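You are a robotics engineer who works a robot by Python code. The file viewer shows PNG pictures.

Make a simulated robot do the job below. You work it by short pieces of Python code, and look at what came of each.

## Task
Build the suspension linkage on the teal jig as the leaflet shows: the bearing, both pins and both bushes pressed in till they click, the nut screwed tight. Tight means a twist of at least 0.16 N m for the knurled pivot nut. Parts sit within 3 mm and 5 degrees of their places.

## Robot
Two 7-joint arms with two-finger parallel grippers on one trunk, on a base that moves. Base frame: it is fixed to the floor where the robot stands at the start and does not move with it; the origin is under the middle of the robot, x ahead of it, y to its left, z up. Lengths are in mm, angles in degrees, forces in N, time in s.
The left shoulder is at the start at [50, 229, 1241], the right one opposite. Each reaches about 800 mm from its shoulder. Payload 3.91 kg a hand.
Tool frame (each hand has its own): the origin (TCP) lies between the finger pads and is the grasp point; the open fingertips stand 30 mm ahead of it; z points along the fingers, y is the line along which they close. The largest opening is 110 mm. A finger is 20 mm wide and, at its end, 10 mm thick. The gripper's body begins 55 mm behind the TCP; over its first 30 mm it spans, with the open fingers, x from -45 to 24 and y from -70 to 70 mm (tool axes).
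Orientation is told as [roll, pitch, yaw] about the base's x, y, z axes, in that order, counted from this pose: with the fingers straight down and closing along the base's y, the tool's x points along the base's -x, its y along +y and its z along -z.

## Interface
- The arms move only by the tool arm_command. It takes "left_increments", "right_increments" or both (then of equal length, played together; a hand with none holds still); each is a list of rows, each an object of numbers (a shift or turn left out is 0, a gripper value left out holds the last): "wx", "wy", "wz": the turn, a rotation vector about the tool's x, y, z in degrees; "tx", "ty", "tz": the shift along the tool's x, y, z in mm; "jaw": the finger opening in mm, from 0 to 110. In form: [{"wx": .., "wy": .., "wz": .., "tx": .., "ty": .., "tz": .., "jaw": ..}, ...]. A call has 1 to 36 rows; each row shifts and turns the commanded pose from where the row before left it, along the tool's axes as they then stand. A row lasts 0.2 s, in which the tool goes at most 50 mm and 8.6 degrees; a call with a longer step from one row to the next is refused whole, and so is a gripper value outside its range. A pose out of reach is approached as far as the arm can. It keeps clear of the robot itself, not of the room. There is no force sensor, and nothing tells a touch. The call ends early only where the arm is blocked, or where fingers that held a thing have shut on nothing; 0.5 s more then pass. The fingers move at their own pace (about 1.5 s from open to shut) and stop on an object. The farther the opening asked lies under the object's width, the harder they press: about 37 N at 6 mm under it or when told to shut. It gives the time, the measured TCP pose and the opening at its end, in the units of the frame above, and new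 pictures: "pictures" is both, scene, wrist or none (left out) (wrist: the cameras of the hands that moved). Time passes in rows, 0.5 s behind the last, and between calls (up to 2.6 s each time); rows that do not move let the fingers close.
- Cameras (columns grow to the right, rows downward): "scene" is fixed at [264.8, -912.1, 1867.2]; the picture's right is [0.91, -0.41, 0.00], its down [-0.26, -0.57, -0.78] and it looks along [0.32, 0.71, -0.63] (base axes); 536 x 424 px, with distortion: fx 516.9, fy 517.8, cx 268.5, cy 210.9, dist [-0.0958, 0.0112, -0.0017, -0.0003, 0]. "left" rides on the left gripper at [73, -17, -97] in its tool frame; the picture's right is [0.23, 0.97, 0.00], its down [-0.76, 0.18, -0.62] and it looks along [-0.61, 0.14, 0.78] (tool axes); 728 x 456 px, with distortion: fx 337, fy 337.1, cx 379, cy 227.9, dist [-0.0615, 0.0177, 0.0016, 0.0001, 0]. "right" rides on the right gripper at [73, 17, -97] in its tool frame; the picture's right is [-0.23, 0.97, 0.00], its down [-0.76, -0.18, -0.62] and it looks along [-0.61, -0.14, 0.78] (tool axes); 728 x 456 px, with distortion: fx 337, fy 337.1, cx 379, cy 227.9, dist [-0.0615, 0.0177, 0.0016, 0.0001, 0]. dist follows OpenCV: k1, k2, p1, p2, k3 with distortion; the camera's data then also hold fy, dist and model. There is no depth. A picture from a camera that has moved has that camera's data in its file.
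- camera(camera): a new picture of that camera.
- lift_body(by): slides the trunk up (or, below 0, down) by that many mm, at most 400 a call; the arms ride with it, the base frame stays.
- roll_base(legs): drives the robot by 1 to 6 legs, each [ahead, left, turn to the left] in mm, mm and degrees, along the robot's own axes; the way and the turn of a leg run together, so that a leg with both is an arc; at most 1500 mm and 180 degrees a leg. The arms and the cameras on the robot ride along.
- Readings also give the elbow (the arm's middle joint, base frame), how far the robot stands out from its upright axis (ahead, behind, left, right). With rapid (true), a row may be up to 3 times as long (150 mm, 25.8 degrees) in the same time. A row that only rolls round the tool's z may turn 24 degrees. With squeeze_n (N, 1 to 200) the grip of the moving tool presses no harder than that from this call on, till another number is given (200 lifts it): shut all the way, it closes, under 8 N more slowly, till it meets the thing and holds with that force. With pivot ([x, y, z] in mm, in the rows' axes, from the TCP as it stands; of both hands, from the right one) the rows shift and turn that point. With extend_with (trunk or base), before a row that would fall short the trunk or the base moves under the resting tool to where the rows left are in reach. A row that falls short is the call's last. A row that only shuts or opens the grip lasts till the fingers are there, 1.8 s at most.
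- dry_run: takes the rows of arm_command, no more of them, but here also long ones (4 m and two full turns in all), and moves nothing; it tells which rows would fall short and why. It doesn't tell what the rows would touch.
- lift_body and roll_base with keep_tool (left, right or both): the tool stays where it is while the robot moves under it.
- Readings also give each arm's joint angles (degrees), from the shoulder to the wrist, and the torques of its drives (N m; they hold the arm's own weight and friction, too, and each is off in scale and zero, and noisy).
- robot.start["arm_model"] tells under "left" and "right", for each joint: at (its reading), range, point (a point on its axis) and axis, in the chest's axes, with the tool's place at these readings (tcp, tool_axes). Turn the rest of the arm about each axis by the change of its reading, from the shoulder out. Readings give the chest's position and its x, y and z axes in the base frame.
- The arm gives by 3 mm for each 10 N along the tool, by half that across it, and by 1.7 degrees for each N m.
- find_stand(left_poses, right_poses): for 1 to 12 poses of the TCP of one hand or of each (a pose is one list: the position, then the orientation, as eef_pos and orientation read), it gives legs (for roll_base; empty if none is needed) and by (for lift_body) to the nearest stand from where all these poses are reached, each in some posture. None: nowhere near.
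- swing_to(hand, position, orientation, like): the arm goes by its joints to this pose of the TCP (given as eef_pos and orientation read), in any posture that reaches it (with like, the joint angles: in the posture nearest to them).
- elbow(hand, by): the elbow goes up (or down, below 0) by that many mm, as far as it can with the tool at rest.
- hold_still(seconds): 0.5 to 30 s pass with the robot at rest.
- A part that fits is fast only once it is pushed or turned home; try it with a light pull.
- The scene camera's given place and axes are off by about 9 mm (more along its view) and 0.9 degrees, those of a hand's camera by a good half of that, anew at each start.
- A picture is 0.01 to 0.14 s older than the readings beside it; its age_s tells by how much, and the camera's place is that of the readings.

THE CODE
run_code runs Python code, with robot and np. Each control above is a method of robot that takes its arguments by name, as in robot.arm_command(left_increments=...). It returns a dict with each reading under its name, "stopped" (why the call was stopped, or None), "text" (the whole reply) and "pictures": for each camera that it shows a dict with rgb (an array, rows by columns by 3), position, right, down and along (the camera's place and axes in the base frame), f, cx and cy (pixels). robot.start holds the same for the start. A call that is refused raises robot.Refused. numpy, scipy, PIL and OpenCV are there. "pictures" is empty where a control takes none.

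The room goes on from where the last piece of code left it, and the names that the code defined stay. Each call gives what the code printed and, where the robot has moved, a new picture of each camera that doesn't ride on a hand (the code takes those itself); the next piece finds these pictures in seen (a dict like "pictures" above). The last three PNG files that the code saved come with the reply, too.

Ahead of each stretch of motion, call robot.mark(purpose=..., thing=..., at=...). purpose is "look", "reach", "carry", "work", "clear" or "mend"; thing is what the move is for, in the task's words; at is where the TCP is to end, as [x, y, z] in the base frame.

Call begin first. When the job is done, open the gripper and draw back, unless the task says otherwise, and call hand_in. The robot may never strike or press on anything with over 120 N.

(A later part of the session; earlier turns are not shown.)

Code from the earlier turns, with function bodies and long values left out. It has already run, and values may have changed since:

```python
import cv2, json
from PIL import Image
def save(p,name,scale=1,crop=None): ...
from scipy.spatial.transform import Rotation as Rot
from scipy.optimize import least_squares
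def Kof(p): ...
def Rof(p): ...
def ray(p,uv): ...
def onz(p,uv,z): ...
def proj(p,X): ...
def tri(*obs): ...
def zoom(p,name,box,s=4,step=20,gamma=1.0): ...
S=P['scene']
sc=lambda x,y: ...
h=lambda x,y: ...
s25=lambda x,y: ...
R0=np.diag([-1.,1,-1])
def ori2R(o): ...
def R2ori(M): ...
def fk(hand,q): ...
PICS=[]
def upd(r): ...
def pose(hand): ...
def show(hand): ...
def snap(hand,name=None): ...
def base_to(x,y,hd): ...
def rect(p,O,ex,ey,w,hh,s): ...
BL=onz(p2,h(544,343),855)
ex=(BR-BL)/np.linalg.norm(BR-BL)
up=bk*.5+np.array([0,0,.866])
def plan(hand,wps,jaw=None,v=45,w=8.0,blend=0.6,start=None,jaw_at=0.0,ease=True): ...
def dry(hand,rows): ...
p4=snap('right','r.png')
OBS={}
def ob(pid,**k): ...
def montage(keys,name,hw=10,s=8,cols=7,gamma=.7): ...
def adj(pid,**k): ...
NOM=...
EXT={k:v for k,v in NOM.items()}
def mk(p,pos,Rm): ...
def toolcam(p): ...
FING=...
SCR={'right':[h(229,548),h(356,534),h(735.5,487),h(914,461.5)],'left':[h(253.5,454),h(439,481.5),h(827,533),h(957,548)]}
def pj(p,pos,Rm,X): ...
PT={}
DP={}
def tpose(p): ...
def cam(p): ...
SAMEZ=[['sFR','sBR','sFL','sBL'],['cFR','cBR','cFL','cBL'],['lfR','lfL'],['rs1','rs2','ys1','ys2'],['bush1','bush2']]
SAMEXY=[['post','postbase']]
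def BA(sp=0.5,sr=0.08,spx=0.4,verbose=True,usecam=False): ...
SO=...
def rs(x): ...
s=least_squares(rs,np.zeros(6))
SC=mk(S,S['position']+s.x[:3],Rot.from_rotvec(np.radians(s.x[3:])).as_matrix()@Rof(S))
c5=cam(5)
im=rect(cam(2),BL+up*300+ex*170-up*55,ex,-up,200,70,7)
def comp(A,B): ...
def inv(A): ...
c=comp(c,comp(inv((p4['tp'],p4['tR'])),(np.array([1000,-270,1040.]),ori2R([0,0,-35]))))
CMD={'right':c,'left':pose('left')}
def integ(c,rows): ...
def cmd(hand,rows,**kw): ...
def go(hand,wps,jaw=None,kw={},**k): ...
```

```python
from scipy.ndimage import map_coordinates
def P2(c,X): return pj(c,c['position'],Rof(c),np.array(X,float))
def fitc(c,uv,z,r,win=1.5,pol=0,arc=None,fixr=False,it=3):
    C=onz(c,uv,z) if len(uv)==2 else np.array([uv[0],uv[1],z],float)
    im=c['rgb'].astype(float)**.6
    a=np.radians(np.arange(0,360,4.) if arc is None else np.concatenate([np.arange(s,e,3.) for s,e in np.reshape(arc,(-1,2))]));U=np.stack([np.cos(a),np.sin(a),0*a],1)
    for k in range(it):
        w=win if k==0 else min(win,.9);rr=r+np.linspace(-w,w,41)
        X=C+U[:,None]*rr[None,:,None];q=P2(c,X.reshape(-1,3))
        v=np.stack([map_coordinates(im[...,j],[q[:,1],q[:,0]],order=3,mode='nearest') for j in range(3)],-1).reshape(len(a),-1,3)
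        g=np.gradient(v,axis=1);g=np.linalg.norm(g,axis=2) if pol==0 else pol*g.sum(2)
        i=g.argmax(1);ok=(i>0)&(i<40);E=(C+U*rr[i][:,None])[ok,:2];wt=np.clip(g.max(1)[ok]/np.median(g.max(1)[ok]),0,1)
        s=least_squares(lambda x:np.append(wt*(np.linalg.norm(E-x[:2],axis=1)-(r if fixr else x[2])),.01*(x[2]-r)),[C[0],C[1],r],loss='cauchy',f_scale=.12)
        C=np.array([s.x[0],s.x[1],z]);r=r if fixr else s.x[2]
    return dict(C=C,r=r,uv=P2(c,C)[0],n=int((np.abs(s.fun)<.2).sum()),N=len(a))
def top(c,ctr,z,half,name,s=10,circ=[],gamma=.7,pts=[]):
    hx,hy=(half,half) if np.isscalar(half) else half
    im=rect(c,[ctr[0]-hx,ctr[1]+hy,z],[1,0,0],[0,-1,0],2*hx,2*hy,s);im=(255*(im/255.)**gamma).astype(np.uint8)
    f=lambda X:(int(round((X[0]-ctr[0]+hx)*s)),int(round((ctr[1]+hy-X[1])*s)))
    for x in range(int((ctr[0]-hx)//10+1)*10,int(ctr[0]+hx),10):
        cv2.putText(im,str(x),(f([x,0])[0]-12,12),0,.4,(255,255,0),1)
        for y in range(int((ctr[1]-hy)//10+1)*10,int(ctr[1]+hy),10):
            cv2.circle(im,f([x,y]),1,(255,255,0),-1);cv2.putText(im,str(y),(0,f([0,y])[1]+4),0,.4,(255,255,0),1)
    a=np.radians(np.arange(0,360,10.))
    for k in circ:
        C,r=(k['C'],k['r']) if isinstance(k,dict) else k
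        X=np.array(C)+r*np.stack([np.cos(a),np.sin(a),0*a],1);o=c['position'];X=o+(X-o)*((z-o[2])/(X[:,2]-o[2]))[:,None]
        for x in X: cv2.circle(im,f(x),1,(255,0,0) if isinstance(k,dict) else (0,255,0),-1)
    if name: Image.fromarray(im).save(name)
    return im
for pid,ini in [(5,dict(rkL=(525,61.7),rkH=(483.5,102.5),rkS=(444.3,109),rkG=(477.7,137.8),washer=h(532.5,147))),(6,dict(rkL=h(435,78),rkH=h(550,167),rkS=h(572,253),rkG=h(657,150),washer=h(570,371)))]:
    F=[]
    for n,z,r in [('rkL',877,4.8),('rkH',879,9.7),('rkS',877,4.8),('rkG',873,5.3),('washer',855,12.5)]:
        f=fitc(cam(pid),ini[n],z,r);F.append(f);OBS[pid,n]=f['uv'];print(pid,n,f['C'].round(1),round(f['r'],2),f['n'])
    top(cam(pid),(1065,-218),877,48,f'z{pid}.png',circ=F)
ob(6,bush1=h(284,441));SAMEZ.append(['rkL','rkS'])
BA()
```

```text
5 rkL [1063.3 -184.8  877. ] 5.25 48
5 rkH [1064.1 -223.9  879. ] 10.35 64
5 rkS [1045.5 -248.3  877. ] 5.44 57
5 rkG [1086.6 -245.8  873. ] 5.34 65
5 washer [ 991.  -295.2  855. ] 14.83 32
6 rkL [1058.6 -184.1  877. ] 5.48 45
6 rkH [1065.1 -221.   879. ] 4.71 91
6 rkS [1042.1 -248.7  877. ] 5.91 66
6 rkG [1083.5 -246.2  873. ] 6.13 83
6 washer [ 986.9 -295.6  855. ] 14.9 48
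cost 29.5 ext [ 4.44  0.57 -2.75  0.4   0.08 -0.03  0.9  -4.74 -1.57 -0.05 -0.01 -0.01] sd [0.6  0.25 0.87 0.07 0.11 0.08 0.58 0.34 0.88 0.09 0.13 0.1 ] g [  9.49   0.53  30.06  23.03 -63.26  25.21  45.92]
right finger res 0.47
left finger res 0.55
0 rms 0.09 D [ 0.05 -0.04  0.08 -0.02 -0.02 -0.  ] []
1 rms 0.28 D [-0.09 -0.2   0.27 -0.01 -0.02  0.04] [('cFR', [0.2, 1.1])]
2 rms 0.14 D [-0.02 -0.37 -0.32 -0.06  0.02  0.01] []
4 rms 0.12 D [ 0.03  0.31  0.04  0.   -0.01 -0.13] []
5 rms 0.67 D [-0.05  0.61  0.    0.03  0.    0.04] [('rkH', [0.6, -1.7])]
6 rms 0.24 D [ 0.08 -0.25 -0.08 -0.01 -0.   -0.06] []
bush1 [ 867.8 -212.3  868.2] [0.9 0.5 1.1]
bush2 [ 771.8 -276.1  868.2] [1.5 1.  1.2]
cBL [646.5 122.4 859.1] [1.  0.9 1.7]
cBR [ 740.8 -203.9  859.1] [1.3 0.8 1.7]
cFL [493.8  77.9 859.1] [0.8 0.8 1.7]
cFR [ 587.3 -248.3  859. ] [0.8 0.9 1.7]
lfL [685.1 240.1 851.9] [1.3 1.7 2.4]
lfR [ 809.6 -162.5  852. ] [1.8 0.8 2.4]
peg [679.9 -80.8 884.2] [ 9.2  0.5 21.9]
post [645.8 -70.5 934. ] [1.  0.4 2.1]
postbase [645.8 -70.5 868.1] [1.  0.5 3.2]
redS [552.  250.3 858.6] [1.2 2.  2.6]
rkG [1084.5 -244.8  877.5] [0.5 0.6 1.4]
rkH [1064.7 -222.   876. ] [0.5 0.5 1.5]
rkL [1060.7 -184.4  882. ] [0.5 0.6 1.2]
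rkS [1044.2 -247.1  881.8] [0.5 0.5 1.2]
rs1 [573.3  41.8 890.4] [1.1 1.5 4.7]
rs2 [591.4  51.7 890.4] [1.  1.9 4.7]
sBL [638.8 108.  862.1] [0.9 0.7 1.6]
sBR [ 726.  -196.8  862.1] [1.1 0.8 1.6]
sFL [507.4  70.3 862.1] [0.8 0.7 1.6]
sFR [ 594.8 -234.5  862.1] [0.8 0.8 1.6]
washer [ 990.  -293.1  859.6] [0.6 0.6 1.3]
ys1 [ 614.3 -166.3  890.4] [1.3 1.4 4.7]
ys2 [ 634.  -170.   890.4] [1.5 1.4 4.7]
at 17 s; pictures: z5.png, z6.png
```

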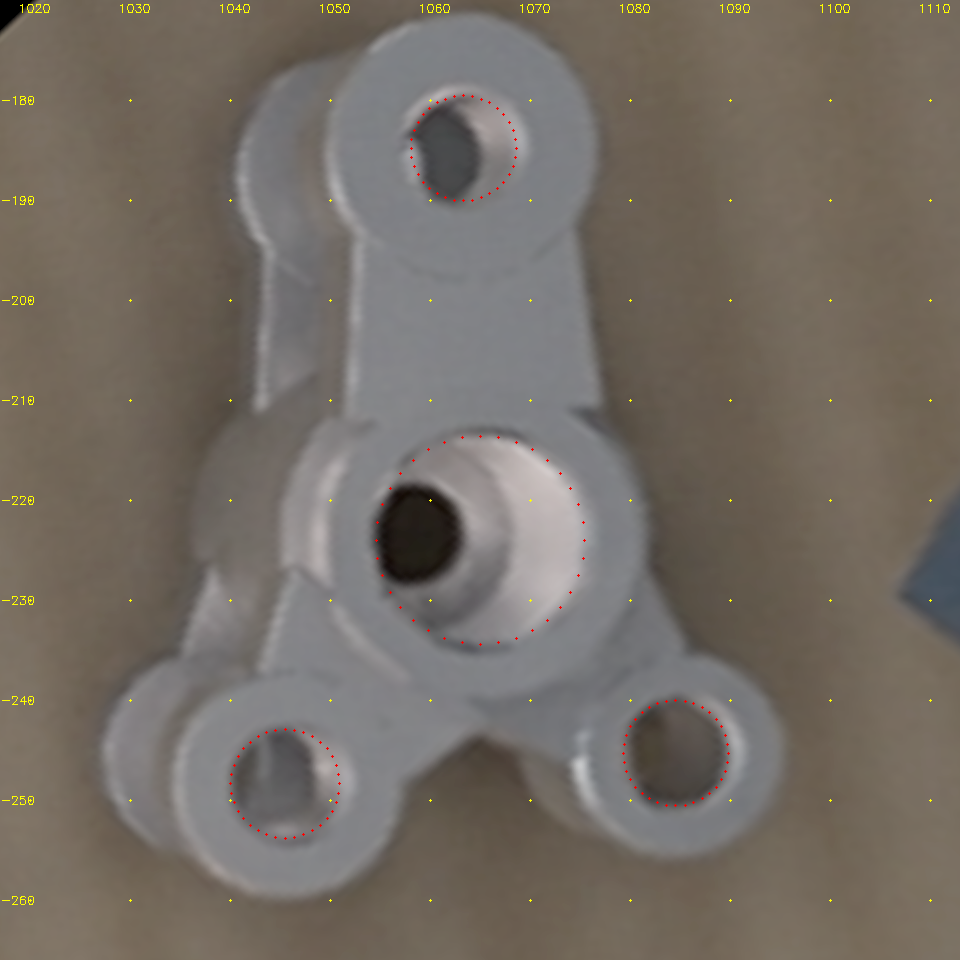

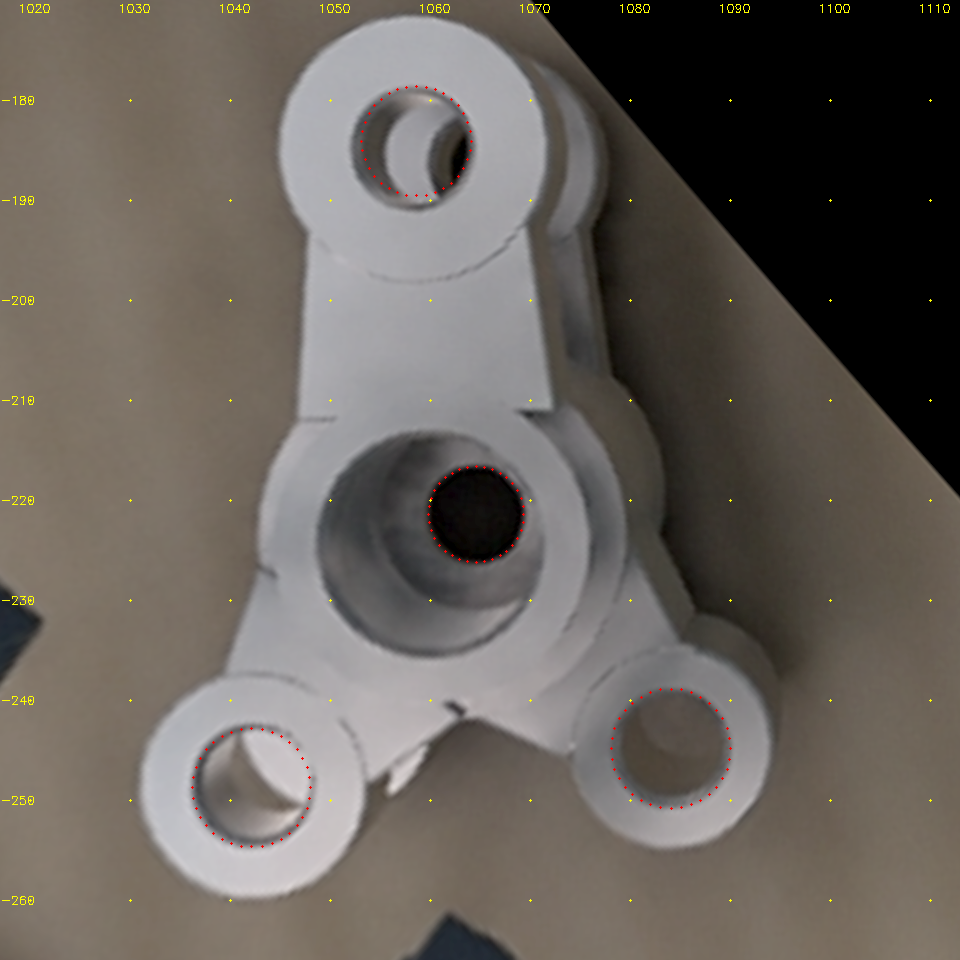

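```python
PT['rkH']=np.array([1062.5,-223,882]);SAMEZ[-1]=['rkL','rkS','rkH']
for pid in (5,6):
    F=[]
    for n,r in [('rkL',13),('rkH',10.9),('rkS',11),('rkG',10),('washer',14.6)]:
        f=fitc(cam(pid),PT[n],PT[n][2],r,win=1.0);F.append(f);OBS[pid,n]=f['uv'];print(pid,n,f['C'].round(1),round(f['r'],2),f['n'])
    top(cam(pid),(1035,-240),882,72,f'z{pid}.png',s=7,circ=F)
BA(verbose=['rkL','rkH','rkS','rkG','washer','post','cFR','lfR'])
for z in (850,855,860,865,870): f=fitc(cam(6),h(553,148),z,5.2);print(z,f['C'].round(1),f['r'])
```

```text
5 rkL [1060.8 -184.5  882. ] 13.36 83
5 rkH [1062.7 -222.9  882. ] 10.25 62
5 rkS [1043.7 -246.8  881.8] 11.29 76
5 rkG [1084.3 -244.5  877.5] 10.28 64
5 washer [ 990.  -293.3  859.6] 14.8 73
6 rkL [1060.2 -185.1  882. ] 12.91 86
6 rkH [1061.8 -223.5  882. ] 11.07 86
6 rkS [1044.5 -247.   881.8] 10.8 85
6 rkG [1084.4 -244.8  877.5] 9.96 76
6 washer [ 989.8 -293.3  859.6] 14.74 75
cost 21.9 ext [ 4.62  0.6  -2.98  0.41  0.07 -0.03  1.07 -4.78 -1.8  -0.04 -0.02 -0.01] sd [0.62 0.25 0.89 0.07 0.11 0.08 0.6  0.34 0.9  0.09 0.13 0.1 ] g [  9.51   0.63  30.07  23.11 -63.44  25.25  46.  ]
right finger res 0.45
left finger res 0.55
0 rms 0.08 D [ 0.05 -0.03  0.07 -0.02 -0.02 -0.  ] []
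1 rms 0.28 D [-0.08 -0.2   0.27 -0.01 -0.03  0.04] [('cFR', [0.2, 1.1])]
2 rms 0.14 D [-0.07 -0.31 -0.33 -0.05  0.02  0.01] []
4 rms 0.11 D [ 0.07  0.32  0.04  0.   -0.01 -0.13] []
5 rms 0.36 D [-0.22  0.27 -0.26  0.01  0.02  0.02] []
6 rms 0.18 D [ 0.24 -0.04  0.19 -0.01 -0.   -0.03] []
cFR [ 587.3 -248.3  859.3] [0.8 0.9 1.8]
lfR [ 809.6 -162.5  852.2] [1.8 0.8 2.4]
post [645.7 -70.4 934.3] [1.  0.4 2.1]
rkG [1084.4 -245.   876.6] [0.5 0.6 1.4]
rkH [1062.  -223.3  881.9] [0.5 0.5 1.2]
rkL [1060.3 -184.8  881.9] [0.5 0.5 1.2]
rkS [1044.2 -247.   881.7] [0.5 0.5 1.2]
washer [ 989.6 -293.5  859.5] [0.6 0.6 1.3]
850 [1057.7 -226.1  850. ] 5.668379148720496
855 [1059.1 -225.2  855. ] 5.505736327683088
860 [1060.4 -224.3  860. ] 5.3486523597349365
865 [1061.8 -223.4  865. ] 5.187970598980018
870 [1063.1 -222.5  870. ] 5.0293389353025315
at 17 s; pictures: z5.png, z6.png
```

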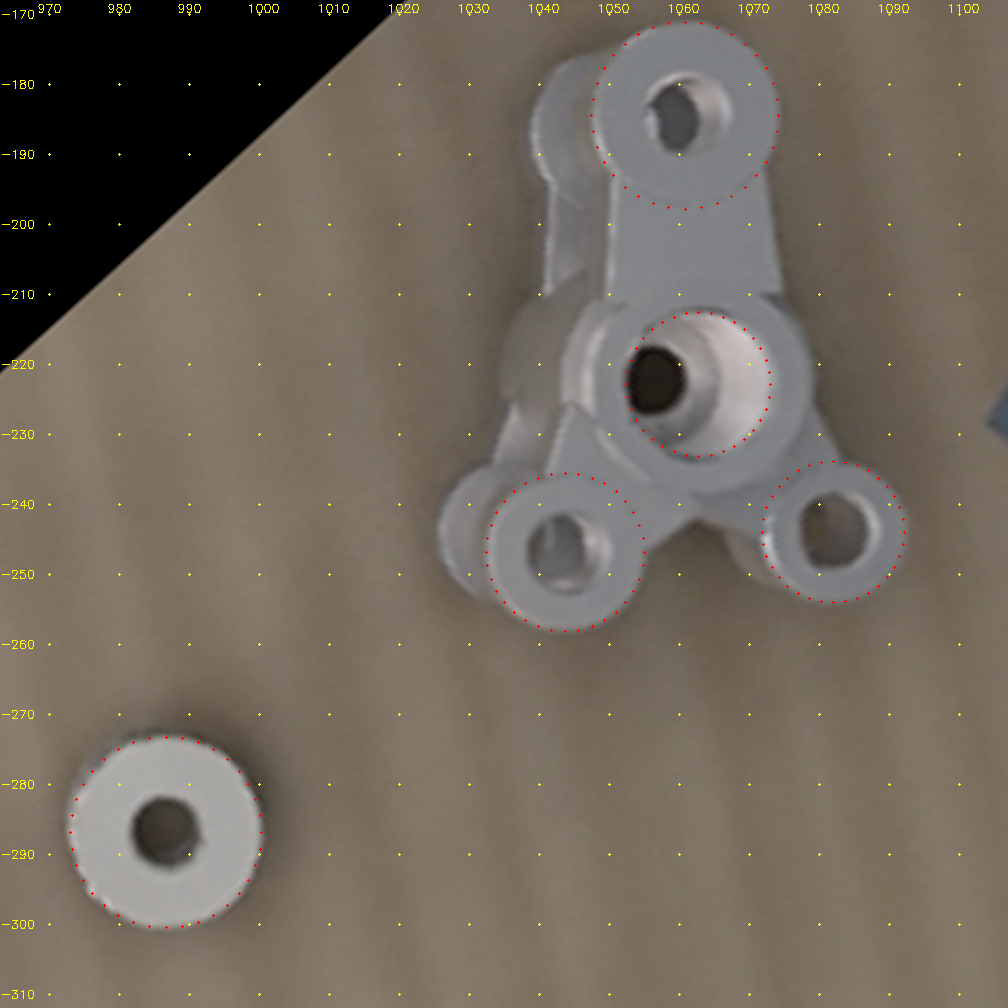

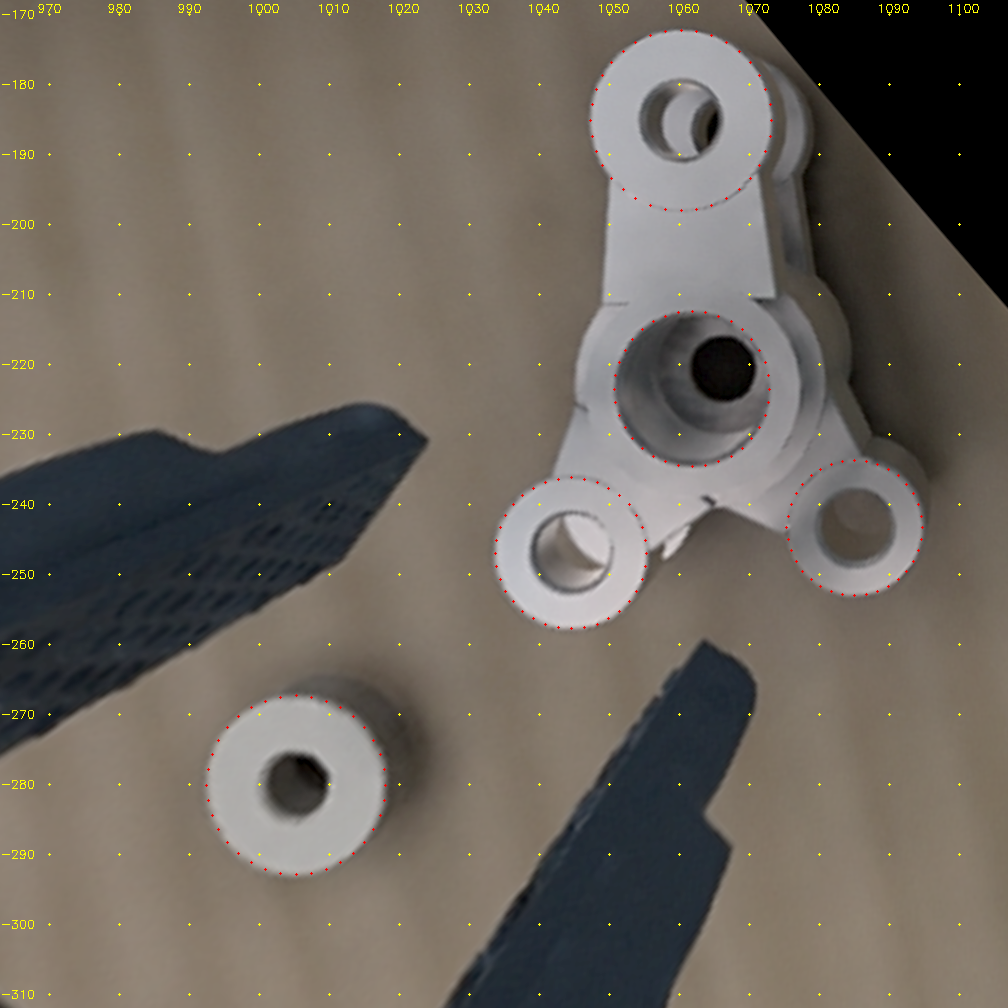

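```python
robot.mark(purpose='reach',thing='rocker of the suspension linkage',at=[1044,-247,883])
rows=plan('right',[([1045.0,-247.8,885],-126.5)],jaw=36,v=20,start=CMD['right'])+[dict(jaw=0)]
cmd('right',rows)
p7=snap('right','r.png')
```

```text
t 18.8 right [1042.0, -248.6, 884.8] [-0.2, -0.2, -126.5] gap 22.5 q [80.6, 93.2, -120.2, 59.7, -66.7, 57.3, -15.2] tau [3.81, 3.2, 4.42, -2.26, -0.01, 0.0, -0.02] elb [831.3, -391.8, 1233.6] chest [291.8, -336.8, 1241.2] stopped None
  cmd [1045.  -247.8  885. ] [   0.     0.  -126.5] meas-cmd [-3.  -0.8 -0.2]
pic 7
at 19 s; pictures: scene, r.png
```

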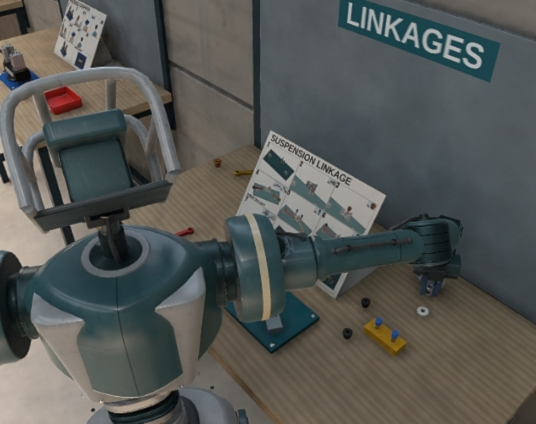

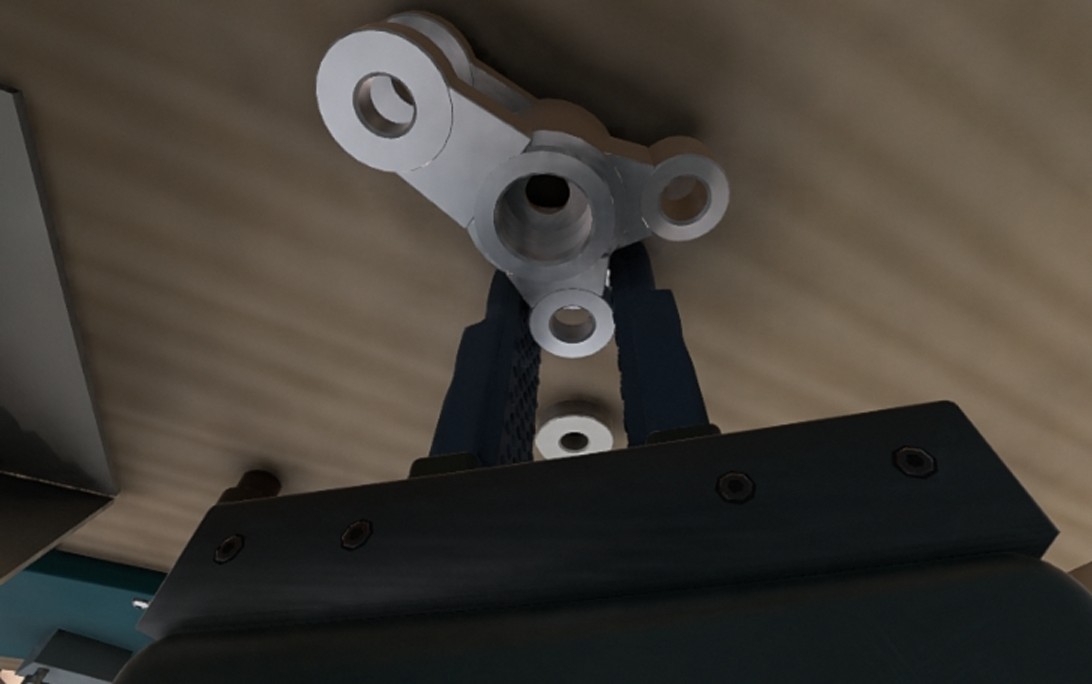

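```python
robot.mark(purpose='carry',thing='rocker of the suspension linkage',at=[638.6,-101.6,903])
rows=plan('right',[([1040,-250,945],None,30),([860,-295,1000],-115),([688,-128,990],-102.8)],start=CMD['right'])
if 'every row' in dry('right',rows):
    cmd('right',rows)
    p8=snap('right','r.png')
```

```text
13 rows: every row is in reach
t 21.8 right [683.6, -129.9, 986.7] [-0.1, 0.0, -102.9] gap 22.4 q [84.5, 92.4, -99.6, 136.5, -101.0, 79.5, 47.1] tau [5.13, 1.76, 5.35, 1.13, 0.0, -0.07, -0.07] elb [834.7, -383.0, 1233.5] chest [292.7, -335.6, 1239.6] stopped None
  cmd [ 688. -128.  990.] [   0.     0.  -102.8] meas-cmd [-4.4 -1.9 -3.3]
pic 8
at 22 s; pictures: scene, r.png
```

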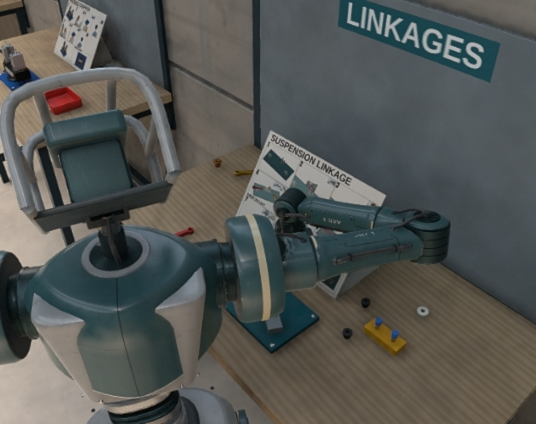

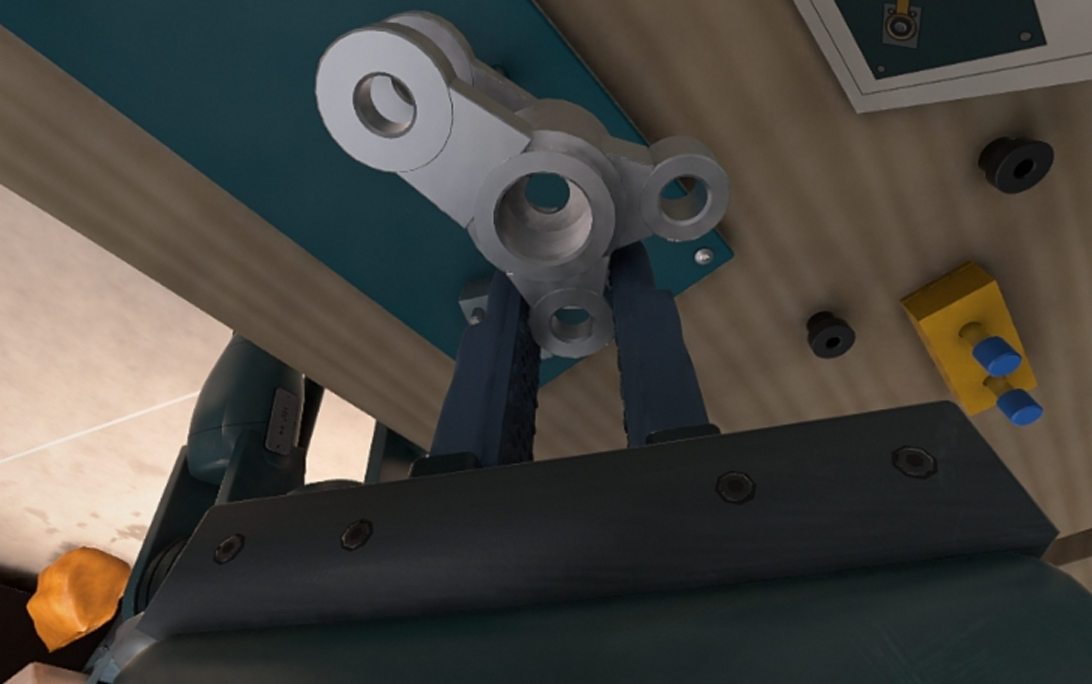

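```python
def flat(p):
    # camera in a tool-fixed frame with z up (x=-tool x, y=tool y, z=-tool z)
    if isinstance(p,int):p=PICS[p]
    e,E=EXT[p['hand']];return mk(p,R0@e,R0@E)
for pid in (7,8):
    c=flat(pid);F=[]
    for n,uv,z,r,arc in [('L',h(385,104),-3,13,None),('Lin',h(385,104),-3,5.9,None),('H',h(544,221),-3,11,None),('Hout',h(544,221),-3,15.2,None),('S',h(572,325),-3,10.9,None),('G',h(685,199),-8,10,None),('Gin',h(685,199),-8,6,None),('bore',h(547,191),-20,5.2,(-110,110))]:
        f=fitc(c,uv,z,r,win=.8,arc=arc);F.append(f);print(pid,n,f['C'].round(2),round(f['r'],2),f['n'])
top(c,(-35,5),-3,45,'z.png',circ=F)
def vis(p,cands,pts,name):
    im=cv2.resize(p['rgb'],None,fx=1.5,fy=1.5).copy();e,E=EXT[p['hand']]
    for i,(tp,yaw) in enumerate(cands):
        tR=ori2R([0,0,yaw]);q=pj(p,np.array(tp)+tR@e,tR@E,np.array(pts,float))
        for u,v in q: cv2.circle(im,(int(u*1.5),int(v*1.5)),14,(255,0,0),1);cv2.putText(im,str(i),(int(u*1.5)-5,int(v*1.5)+5),0,.5,(255,255,0),1)
    Image.fromarray(im).save(name)
vis(p8,[([630,-125,985],-102.8),([635,-130,980],-102.8),([675,-90,980],-102.8),([638.6,-101.6,975],-102.8)],[PT['post'],[674.8,-80.6,896]],'v.png')
```

```text
7 L [-62.67 -23.32  -3.  ] 12.98 88
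7 Lin [-62.66 -23.28  -3.  ] 6.11 83
7 H [-32.07   0.25  -3.  ] 10.89 66
7 Hout [-32.11   0.63  -3.  ] 15.48 73
7 S [-3.15  0.23 -3.  ] 10.84 80
7 G [-28.13  31.66  -8.  ] 10.21 75
7 Gin [-27.83  31.79  -8.  ] 6.04 67
7 bore [-31.72   0.59 -20.  ] 5.34 54
8 L [-62.68 -23.37  -3.  ] 13.02 82
8 Lin [-62.67 -23.24  -3.  ] 6.11 78
8 H [-32.47   0.32  -3.  ] 10.78 70
8 Hout [-32.16   0.66  -3.  ] 15.45 78
8 S [-3.28  0.1  -3.  ] 10.93 55
8 G [-28.14  31.85  -8.  ] 10.23 65
8 Gin [-27.84  31.79  -8.  ] 6.05 58
8 bore [-31.85   0.5  -20.  ] 5.54 75
at 22 s; pictures: z.png, v.png
```

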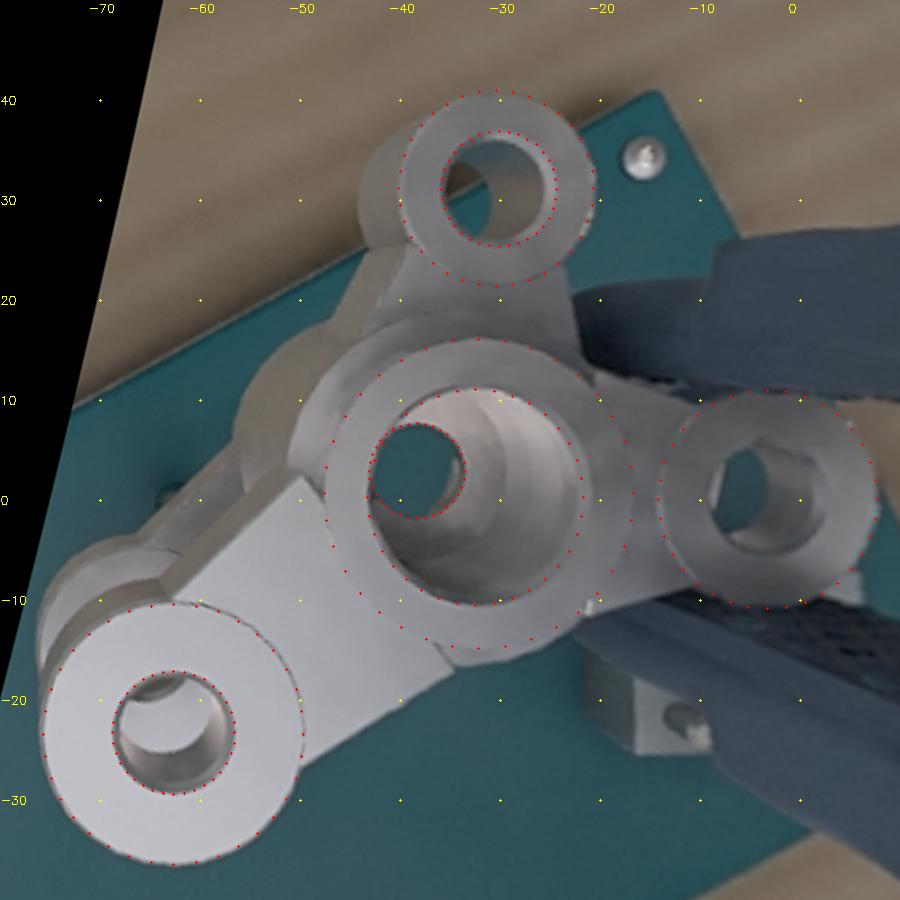

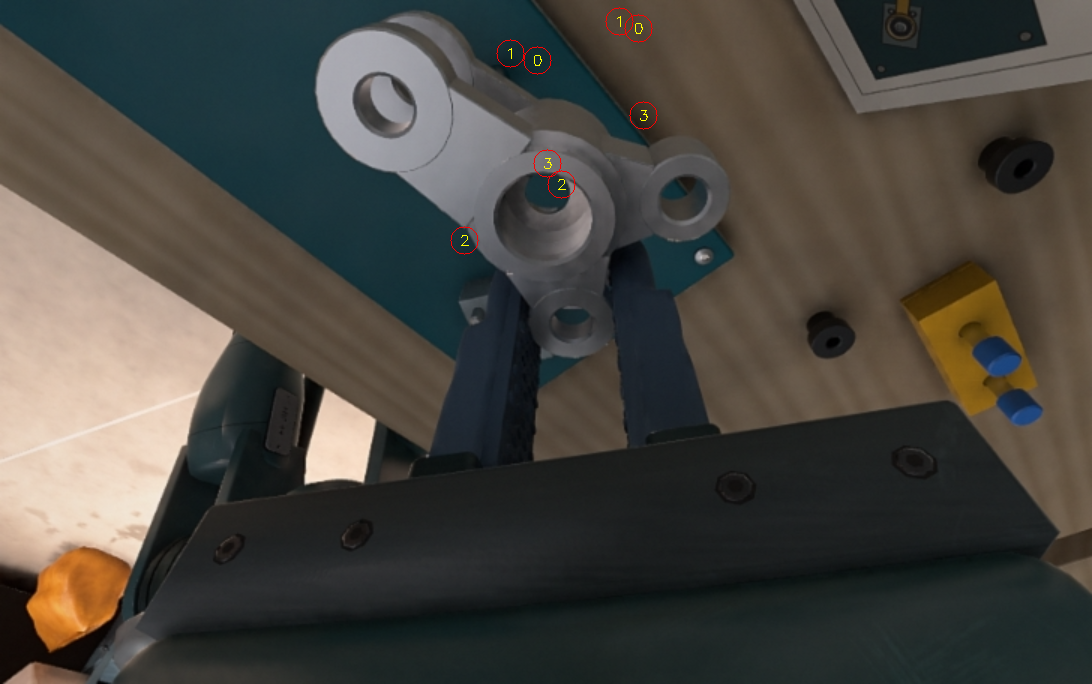

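```python
go('right',[([633,-123,982],-102.8)],v=25)
p9=snap('right','r.png')
PT['peg']=np.array([674.8,-80.6,896])
top(cam(9),(655,-72),934,35,'z.png',s=12,circ=[(PT['post'],4.8),(PT['peg'],4.8),(PT['postbase'],17)])
```

```text
t 23.1 right [630.4, -122.3, 983.9] [-0.1, 0.1, -103.0] gap 22.4 q [82.3, 83.0, -99.4, 140.8, -104.0, 80.1, 61.1] tau [6.32, 1.93, 4.93, 0.98, 0.01, -0.05, -0.08] elb [836.6, -332.9, 1228.9] chest [292.7, -335.7, 1239.6] stopped None
  cmd [ 633. -123.  982.] [   0.     0.  -102.8] meas-cmd [-2.6  0.7  1.9]
pic 9
at 23 s; pictures: scene, r.png, z.png
```

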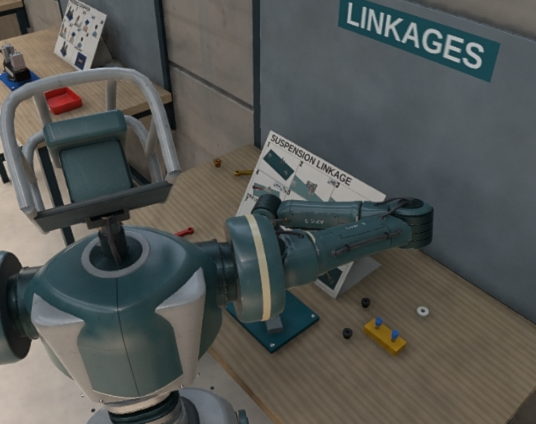

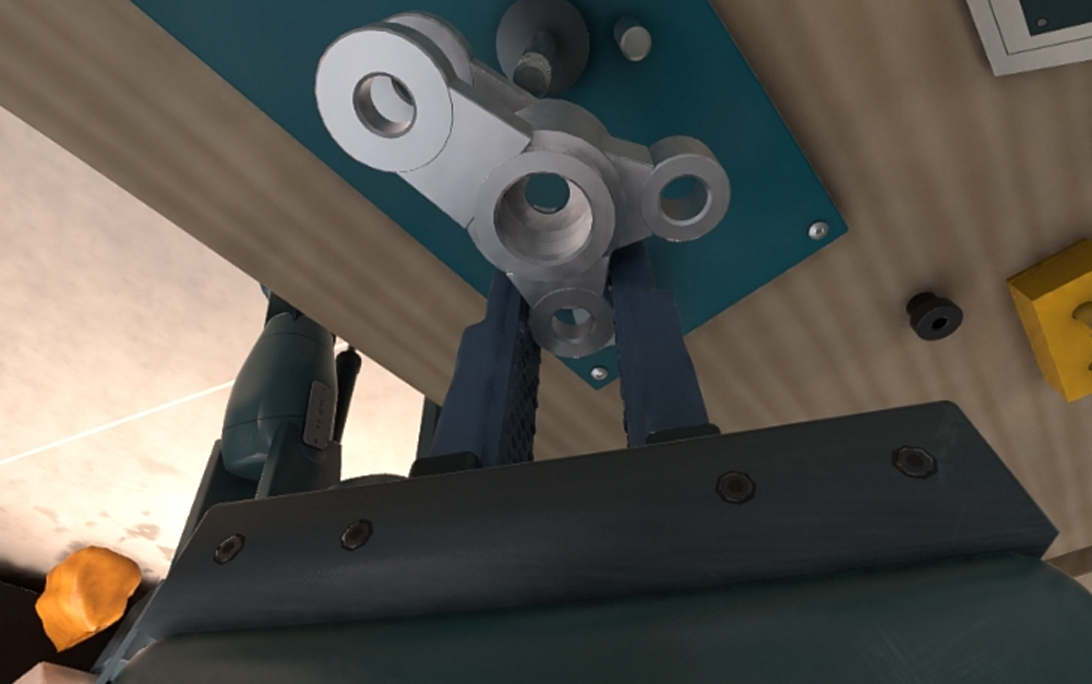

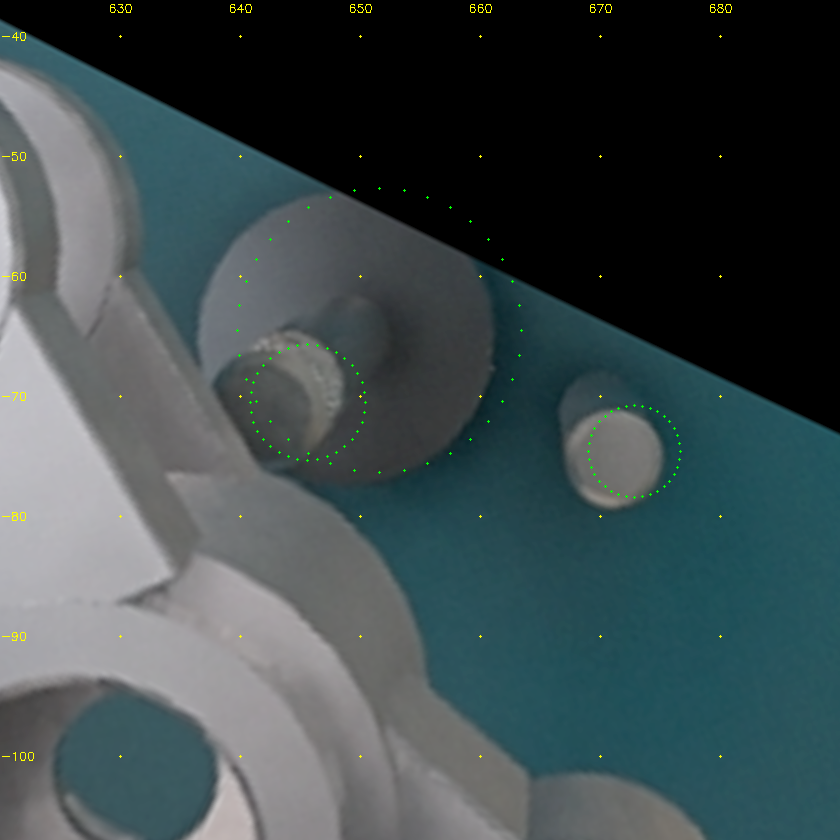

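```python
c9=cam(9)
f1=fitc(c9,[642,-71.8,0],934,3.9,win=.7);f2=fitc(c9,onz(c9,h(634,43),896),896,4.6,win=.8);f3=fitc(c9,onz(c9,h(542,45),868),868,17.7,win=1.2,arc=(-90,30,110,190))
for f in (f1,f2,f3):print(f)
ob(9,post=f1['uv'],peg=f2['uv'],postbase=f3['uv'],sBR=h(818,230),sFR=h(599,373),cBR=h(849,231),cFR=h(598,391),lfR=h(995,76),bush2=h(939,324))
ob(8,sBR=h(704,257),cBR=h(734,256),lfR=h(858,113),bush2=h(833,342),bush1=h(1024,169),pin1=h(1003,363),pin2=h(1026,414))
ob(5,pin2=h(226,74))
montage([k for k in OBS if k[0]>=8]+[(5,'pin2'),(6,'bush1'),(4,'bush1'),(1,'bush2')],'m.png',hw=16,s=6,cols=6)
top(cam(9),(655,-72),934,30,'z.png',s=12,circ=[f1,f2,f3])
```

```text
{'C': array([641.80991442, -71.39973505, 934.        ]), 'r': np.float64(4.112495038937076), 'uv': array([353.32765645,  54.54771711]), 'n': 62, 'N': 90}
{'C': array([672.61952266, -81.32348735, 896.        ]), 'r': np.float64(5.061849732208239), 'uv': array([423.48905498,  28.74927   ]), 'n': 87, 'N': 90}
{'C': array([641.63828185, -71.46277162, 868.        ]), 'r': np.float64(17.687825179399812), 'uv': array([361.36150356,  30.9025624 ]), 'n': 67, 'N': 67}
at 23 s; pictures: m.png, z.png
```

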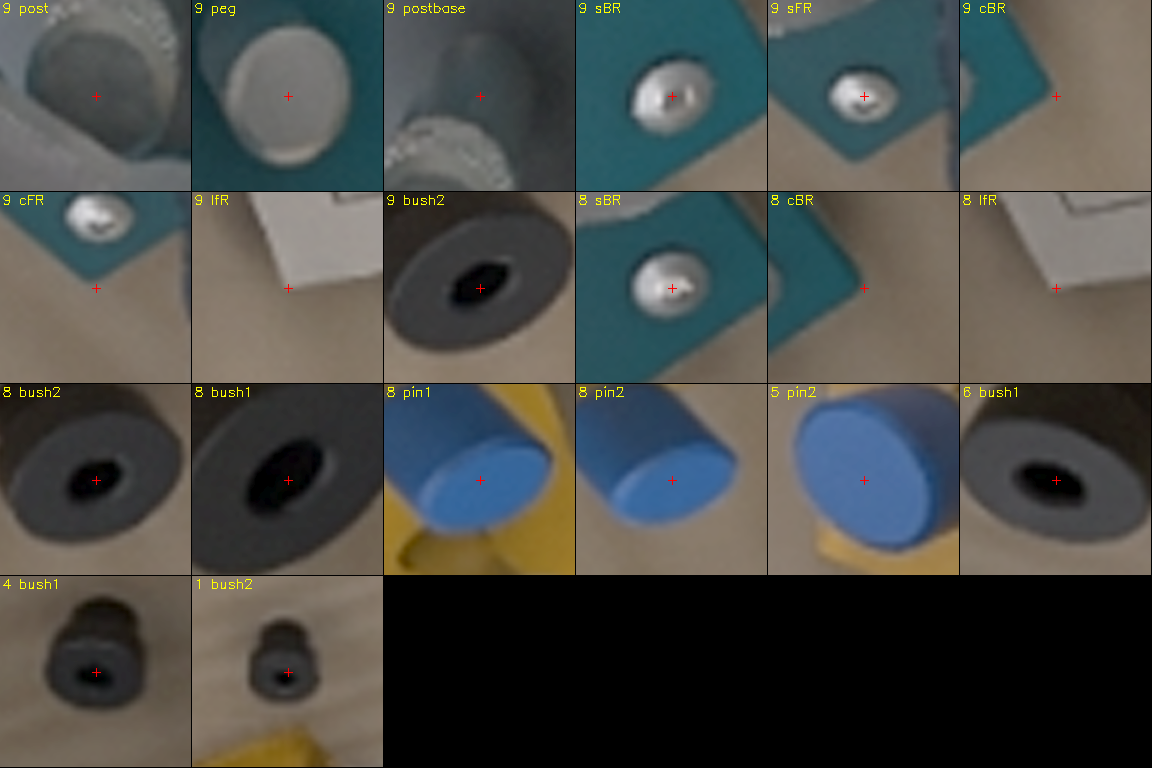

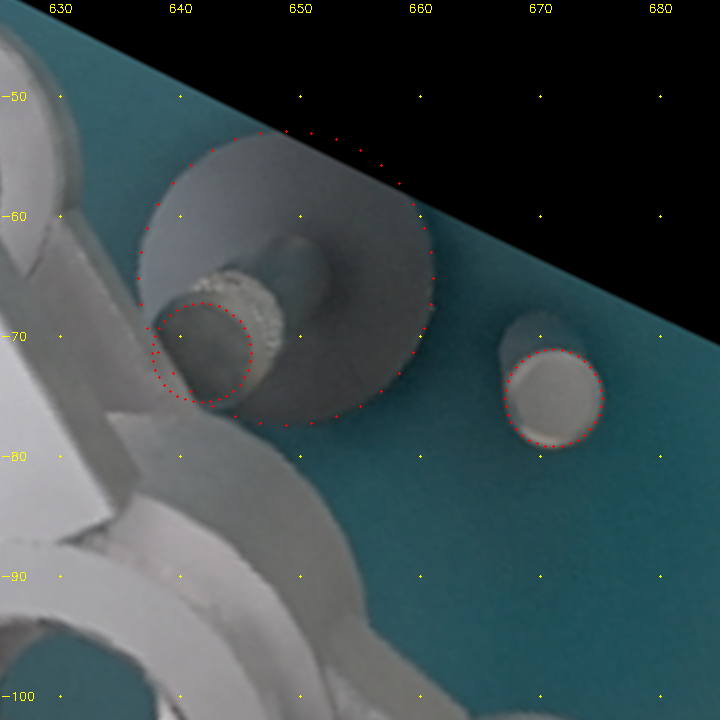

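```python
def adj(pid,s=6,**k):
    for n,d in k.items(): OBS[(pid,n)]=OBS[(pid,n)]+np.array(d)/s
adj(9,cBR=(-5,-4),cFR=(-4,-6),bush2=(2,-4),sFR=(-1,0))
adj(8,sBR=(-1,-3),cBR=(-1,-2),pin1=(7,5),pin2=(3,3),bush1=(0,-1),bush2=(0,-1))
adj(6,bush1=(-4,0));adj(5,pin2=(0,-4));adj(4,bush1=(-1,2));adj(1,bush2=(-4,3))
SAMEZ.append(['pin1','pin2'])
BA(sp=1.5,sr=.1,usecam=True)
BA(sp=1.5,sr=.1)
for p in PICS:
    if p['hand']=='right' and p['id']>1:
        t,Q,_=fk('right',p['q']);A=Rot.from_euler('z',78.97,degrees=True).as_matrix();print(p['id'],(A@t+[291.8,-336.8,1241]-p['tp']).round(1),(p['position']-p['tp']-p['tR']@NOM['right'][0]).round(1))
```

```text
cost 24.7 ext [ 3.99  0.46 -2.29  0.43  0.13 -0.08  0.48 -4.59 -1.12 -0.02  0.04  0.01] sd [0.56 0.28 0.9  0.06 0.09 0.1  0.55 0.37 0.91 0.09 0.14 0.11] g [  9.45   0.3   30.05  22.89 -62.94  25.08  45.69]
right finger res 0.56
left finger res 0.58
0 rms 0.07 D [ 0.67 -0.86  1.22 -0.06 -0.04  0.  ] []
1 rms 0.3 D [-1.27 -0.22 -0.11  0.01  0.02  0.04] [('cFR', [0.4, 1.1])]
2 rms 0.14 D [-0.76 -1.5  -0.61 -0.07 -0.01 -0.03] []
4 rms 0.12 D [-0.65  0.39  0.27 -0.02 -0.01 -0.09] []
5 rms 0.32 D [ 1.1   0.53 -1.8   0.   -0.02  0.01] []
6 rms 0.18 D [-0.21  0.2   1.04 -0.02  0.02 -0.01] []
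8 rms 0.12 D [ 0.47  0.61 -0.12 -0.02  0.    0.03] []
9 rms 0.12 D [ 0.62  0.71 -0.02  0.04  0.02 -0.  ] []
cost 23.6 ext [ 4.38  0.36 -2.63  0.39  0.07 -0.11  0.86 -4.47 -1.5   0.02  0.    0.07] sd [0.58 0.28 0.94 0.07 0.09 0.1  0.57 0.37 0.94 0.09 0.14 0.11] g [  9.49   0.47  30.06  23.27 -63.36  25.04  45.64]
right finger res 0.49
left finger res 0.55
0 rms 0.07 D [ 0.07 -1.19  0.9  -0.05 -0.02 -0.03] []
1 rms 0.31 D [ 0.22 -0.23  0.46 -0.02 -0.02  0.06] [('cFR', [0.4, 1.2])]
2 rms 0.13 D [-1.23 -0.96 -0.59 -0.03  0.01  0.01] []
4 rms 0.13 D [-1.22  0.42  0.51 -0.02  0.01 -0.13] []
5 rms 0.31 D [-0.51  0.42 -0.67 -0.01  0.01  0.02] []
6 rms 0.17 D [ 0.9   0.22  0.05 -0.02 -0.   -0.03] []
8 rms 0.08 D [ 0.8   0.97  0.35 -0.01 -0.02  0.01] []
9 rms 0.11 D [ 0.89  0.28 -1.05  0.03  0.01 -0.02] []
bush1 [ 867.7 -211.9  868. ] [1.  0.8 1.3]
bush2 [ 774.2 -277.   868. ] [0.9 0.9 1.3]
cBL [644.1 120.7 862.3] [0.9 1.  1.4]
cBR [ 737.7 -203.1  862.3] [0.9 0.8 1.4]
cFL [492.5  76.3 862.3] [0.9 1.  1.4]
cFR [ 586.1 -247.2  862.2] [0.8 0.9 1.4]
lfL [682.4 238.1 854.6] [1.1 1.4 1.6]
lfR [ 806.9 -161.9  854.6] [1.  0.8 1.6]
peg [673.2 -80.8 897.4] [0.8 0.7 1.6]
pin1 [ 845.1 -299.5  898.8] [0.9 1.4 1.7]
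pin2 [ 859.  -347.4  898.8] [0.9 1.3 1.6]
post [643.2 -70.7 937.4] [0.8 0.7 1.3]
postbase [643.2 -70.7 873.3] [0.8 0.7 1.7]
redS [550.1 248.1 861.2] [1.3 2.1 2.5]
rkG [1084.7 -245.1  875.1] [1.2 1.  1.9]
rkH [1062.1 -223.3  880.5] [1.1 1.  1.8]
rkL [1060.4 -184.6  880.5] [1.1 0.9 1.8]
rkS [1044.3 -247.2  880.4] [1.1 1.  1.8]
rs1 [571.5  40.5 893.6] [1.1 1.6 4.7]
rs2 [589.5  50.4 893.6] [1.1 2.  4.7]
sBL [636.8 106.9 864.4] [0.9 0.9 1.3]
sBR [ 723.9 -195.8  864.4] [0.8 0.8 1.3]
sFL [506.2  69.2 864.4] [0.9 0.9 1.3]
sFR [ 593.4 -233.7  864.4] [0.8 0.8 1.3]
washer [ 989.7 -293.8  858.4] [1.  1.1 1.8]
ys1 [ 612.6 -165.5  893.6] [1.3 1.5 4.7]
ys2 [ 632.  -169.2  893.6] [1.6 1.5 4.7]
2 [-0.6 -0.7  0.5] [-0.2 -0.2  1.3]
4 [-1.  -0.6  1.2] [-1.   0.2  1.5]
5 [-1.1 -0.3  0.6] [-2.1 -0.3  1.7]
6 [ 0.7 -0.5  0.4] [ 0.2 -0.6 -0.8]
7 [-0.7 -0.  -0.8] [-0.9  1.1  0.2]
8 [0.2 0.3 2. ] [-0.3  0.8  1.8]
9 [ 0.1 -0.8 -0.3] [-0.1  0.1 -0.4]
at 23 s; pictures: none, as the robot has not moved
```

```python
q=snap('right');print(q['position'],p9['position'])
def track(a,b,names,hw=9,srch=14,verbose=False):
    ca,cb=cam(a),cam(b);out={}
    for n in names:
        if (a,n) not in OBS: continue
        X=onz(ca,OBS[a,n],PT[n][2]);uv=P2(cb,X)[0]
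        if not(6<uv[0]<722 and 6<uv[1]<330): continue
        s=4;g=lambda c,w:rect(c,[X[0]-w,X[1]+w,X[2]],[1,0,0],[0,-1,0],2*w,2*w,s).astype(np.float32)
        m=cv2.matchTemplate(g(cb,srch),g(ca,hw),cv2.TM_CCOEFF_NORMED);j,i=np.unravel_index(m.argmax(),m.shape)
        if m.max()<.8 or min(i,j)==0 or max(i,j)==len(m)-1: continue
        sub=lambda a_,b_,c_:.5*(a_-c_)/(a_-2*b_+c_)
        d=np.array([(i+sub(*m[j,i-1:i+2]))/s-(srch-hw),-((j+sub(*m[j-1:j+2,i]))/s-(srch-hw)),0]);out[n]=P2(cb,X+d)[0]
        if verbose: print(n,d.round(2),m.max().round(2))
    return out
o=track(9,q['id'],['post','peg','sBR','sFR','lfR','bush2'],verbose=True)
print({n:(o[n]-OBS[9,n]).round(2) for n in o})
```

```text
pic 10
[ 663.4  -55.1 1080.6] [ 663.4  -55.1 1080.6]
post [-1.04 -0.47  0.  ] 1.0
peg [-0.85 -0.49  0.  ] 1.0
sBR [-0.56 -1.02  0.  ] 1.0
sFR [-1.2  -1.26  0.  ] 1.0
lfR [-0.2  -0.75  0.  ] 1.0
bush2 [-0.23 -1.52  0.  ] 0.99
{'post': array([0.07, 0.05]), 'peg': array([0.01, 0.01]), 'sBR': array([-0.01, -0.03]), 'sFR': array([-0.01, -0.01]), 'lfR': array([-0.05, -0.09]), 'bush2': array([0.01, 0.  ])}
at 23 s; pictures: none, as the robot has not moved
```

```python
def locate(pid,o=None,sp=1.5,sr=.1):
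    p=PICS[pid]
    if o: ob(pid,**o)
    o={n:uv for (i,n),uv in OBS.items() if i==pid and n in PT};X=np.array([PT[n] for n in o]);U=np.array(list(o.values()))
    def r(x):
        DP[pid]=x;return np.concatenate([(P2(cam(pid),X)-U).ravel()/.3,x/np.array([sp]*3+[sr]*3)])
    s=least_squares(r,np.zeros(6),loss='soft_l1',f_scale=2);DP[pid]=s.x
    print('locate',pid,s.x.round(2),{n:round(float(e),2) for n,e in zip(o,np.linalg.norm(s.fun[:-6].reshape(-1,2),axis=1)*.3)})
    return tpose(p)
HUB=np.array([32.1,.5,35.]);LUG=np.array([27.9,31.8,18.])
tgt=PT['post']+[0,0,7]-ori2R([0,0,-101])@HUB;print(tgt)
go('right',[(tgt+[1.5,0,0],[0.1,-.1,-100.9])],v=12)
p=snap('right','r.png')
tp,tR=locate(p['id'],track(9,p['id'],['peg','sBR','sFR','lfR','bush2'],hw=7,verbose=True))
print('hub-post',tp+tR@HUB-PT['post'],'lug-peg',tp+tR@LUG-PT['peg'])
```

```text
[ 636.5921989  -102.07509479  979.35073003]
t 24.2 right [636.7, -100.4, 981.1] [-0.1, 0.0, -101.0] gap 22.4 q [86.2, 79.9, -102.8, 136.1, -102.4, 79.1, 57.4] tau [6.76, 0.53, 5.1, 1.14, -0.08, -0.05, -0.01] elb [835.1, -316.8, 1230.6] chest [292.6, -335.8, 1240.0] stopped None
  cmd [ 638.1 -102.1  979.4] [   0.1   -0.1 -100.9] meas-cmd [-1.4  1.7  1.7]
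pic 11
peg [-0.81 -0.26  0.  ] 0.94
sBR [-0.84 -0.83  0.  ] 0.94
sFR [-1.31 -0.6   0.  ] 0.98
lfR [-0.2 -1.2  0. ] 0.98
bush2 [-0.67 -1.2   0.  ] 0.96
locate 11 [ 0.97 -0.06 -0.83  0.01  0.07  0.1 ] {'peg': 0.07, 'sBR': 0.19, 'sFR': 0.12, 'lfR': 0.41, 'bush2': 0.12}
hub-post [0.92272084 1.64307135 7.91529872] lug-peg [ 0.88687909  1.69797049 64.81861692]
at 24 s; pictures: scene, r.png
```

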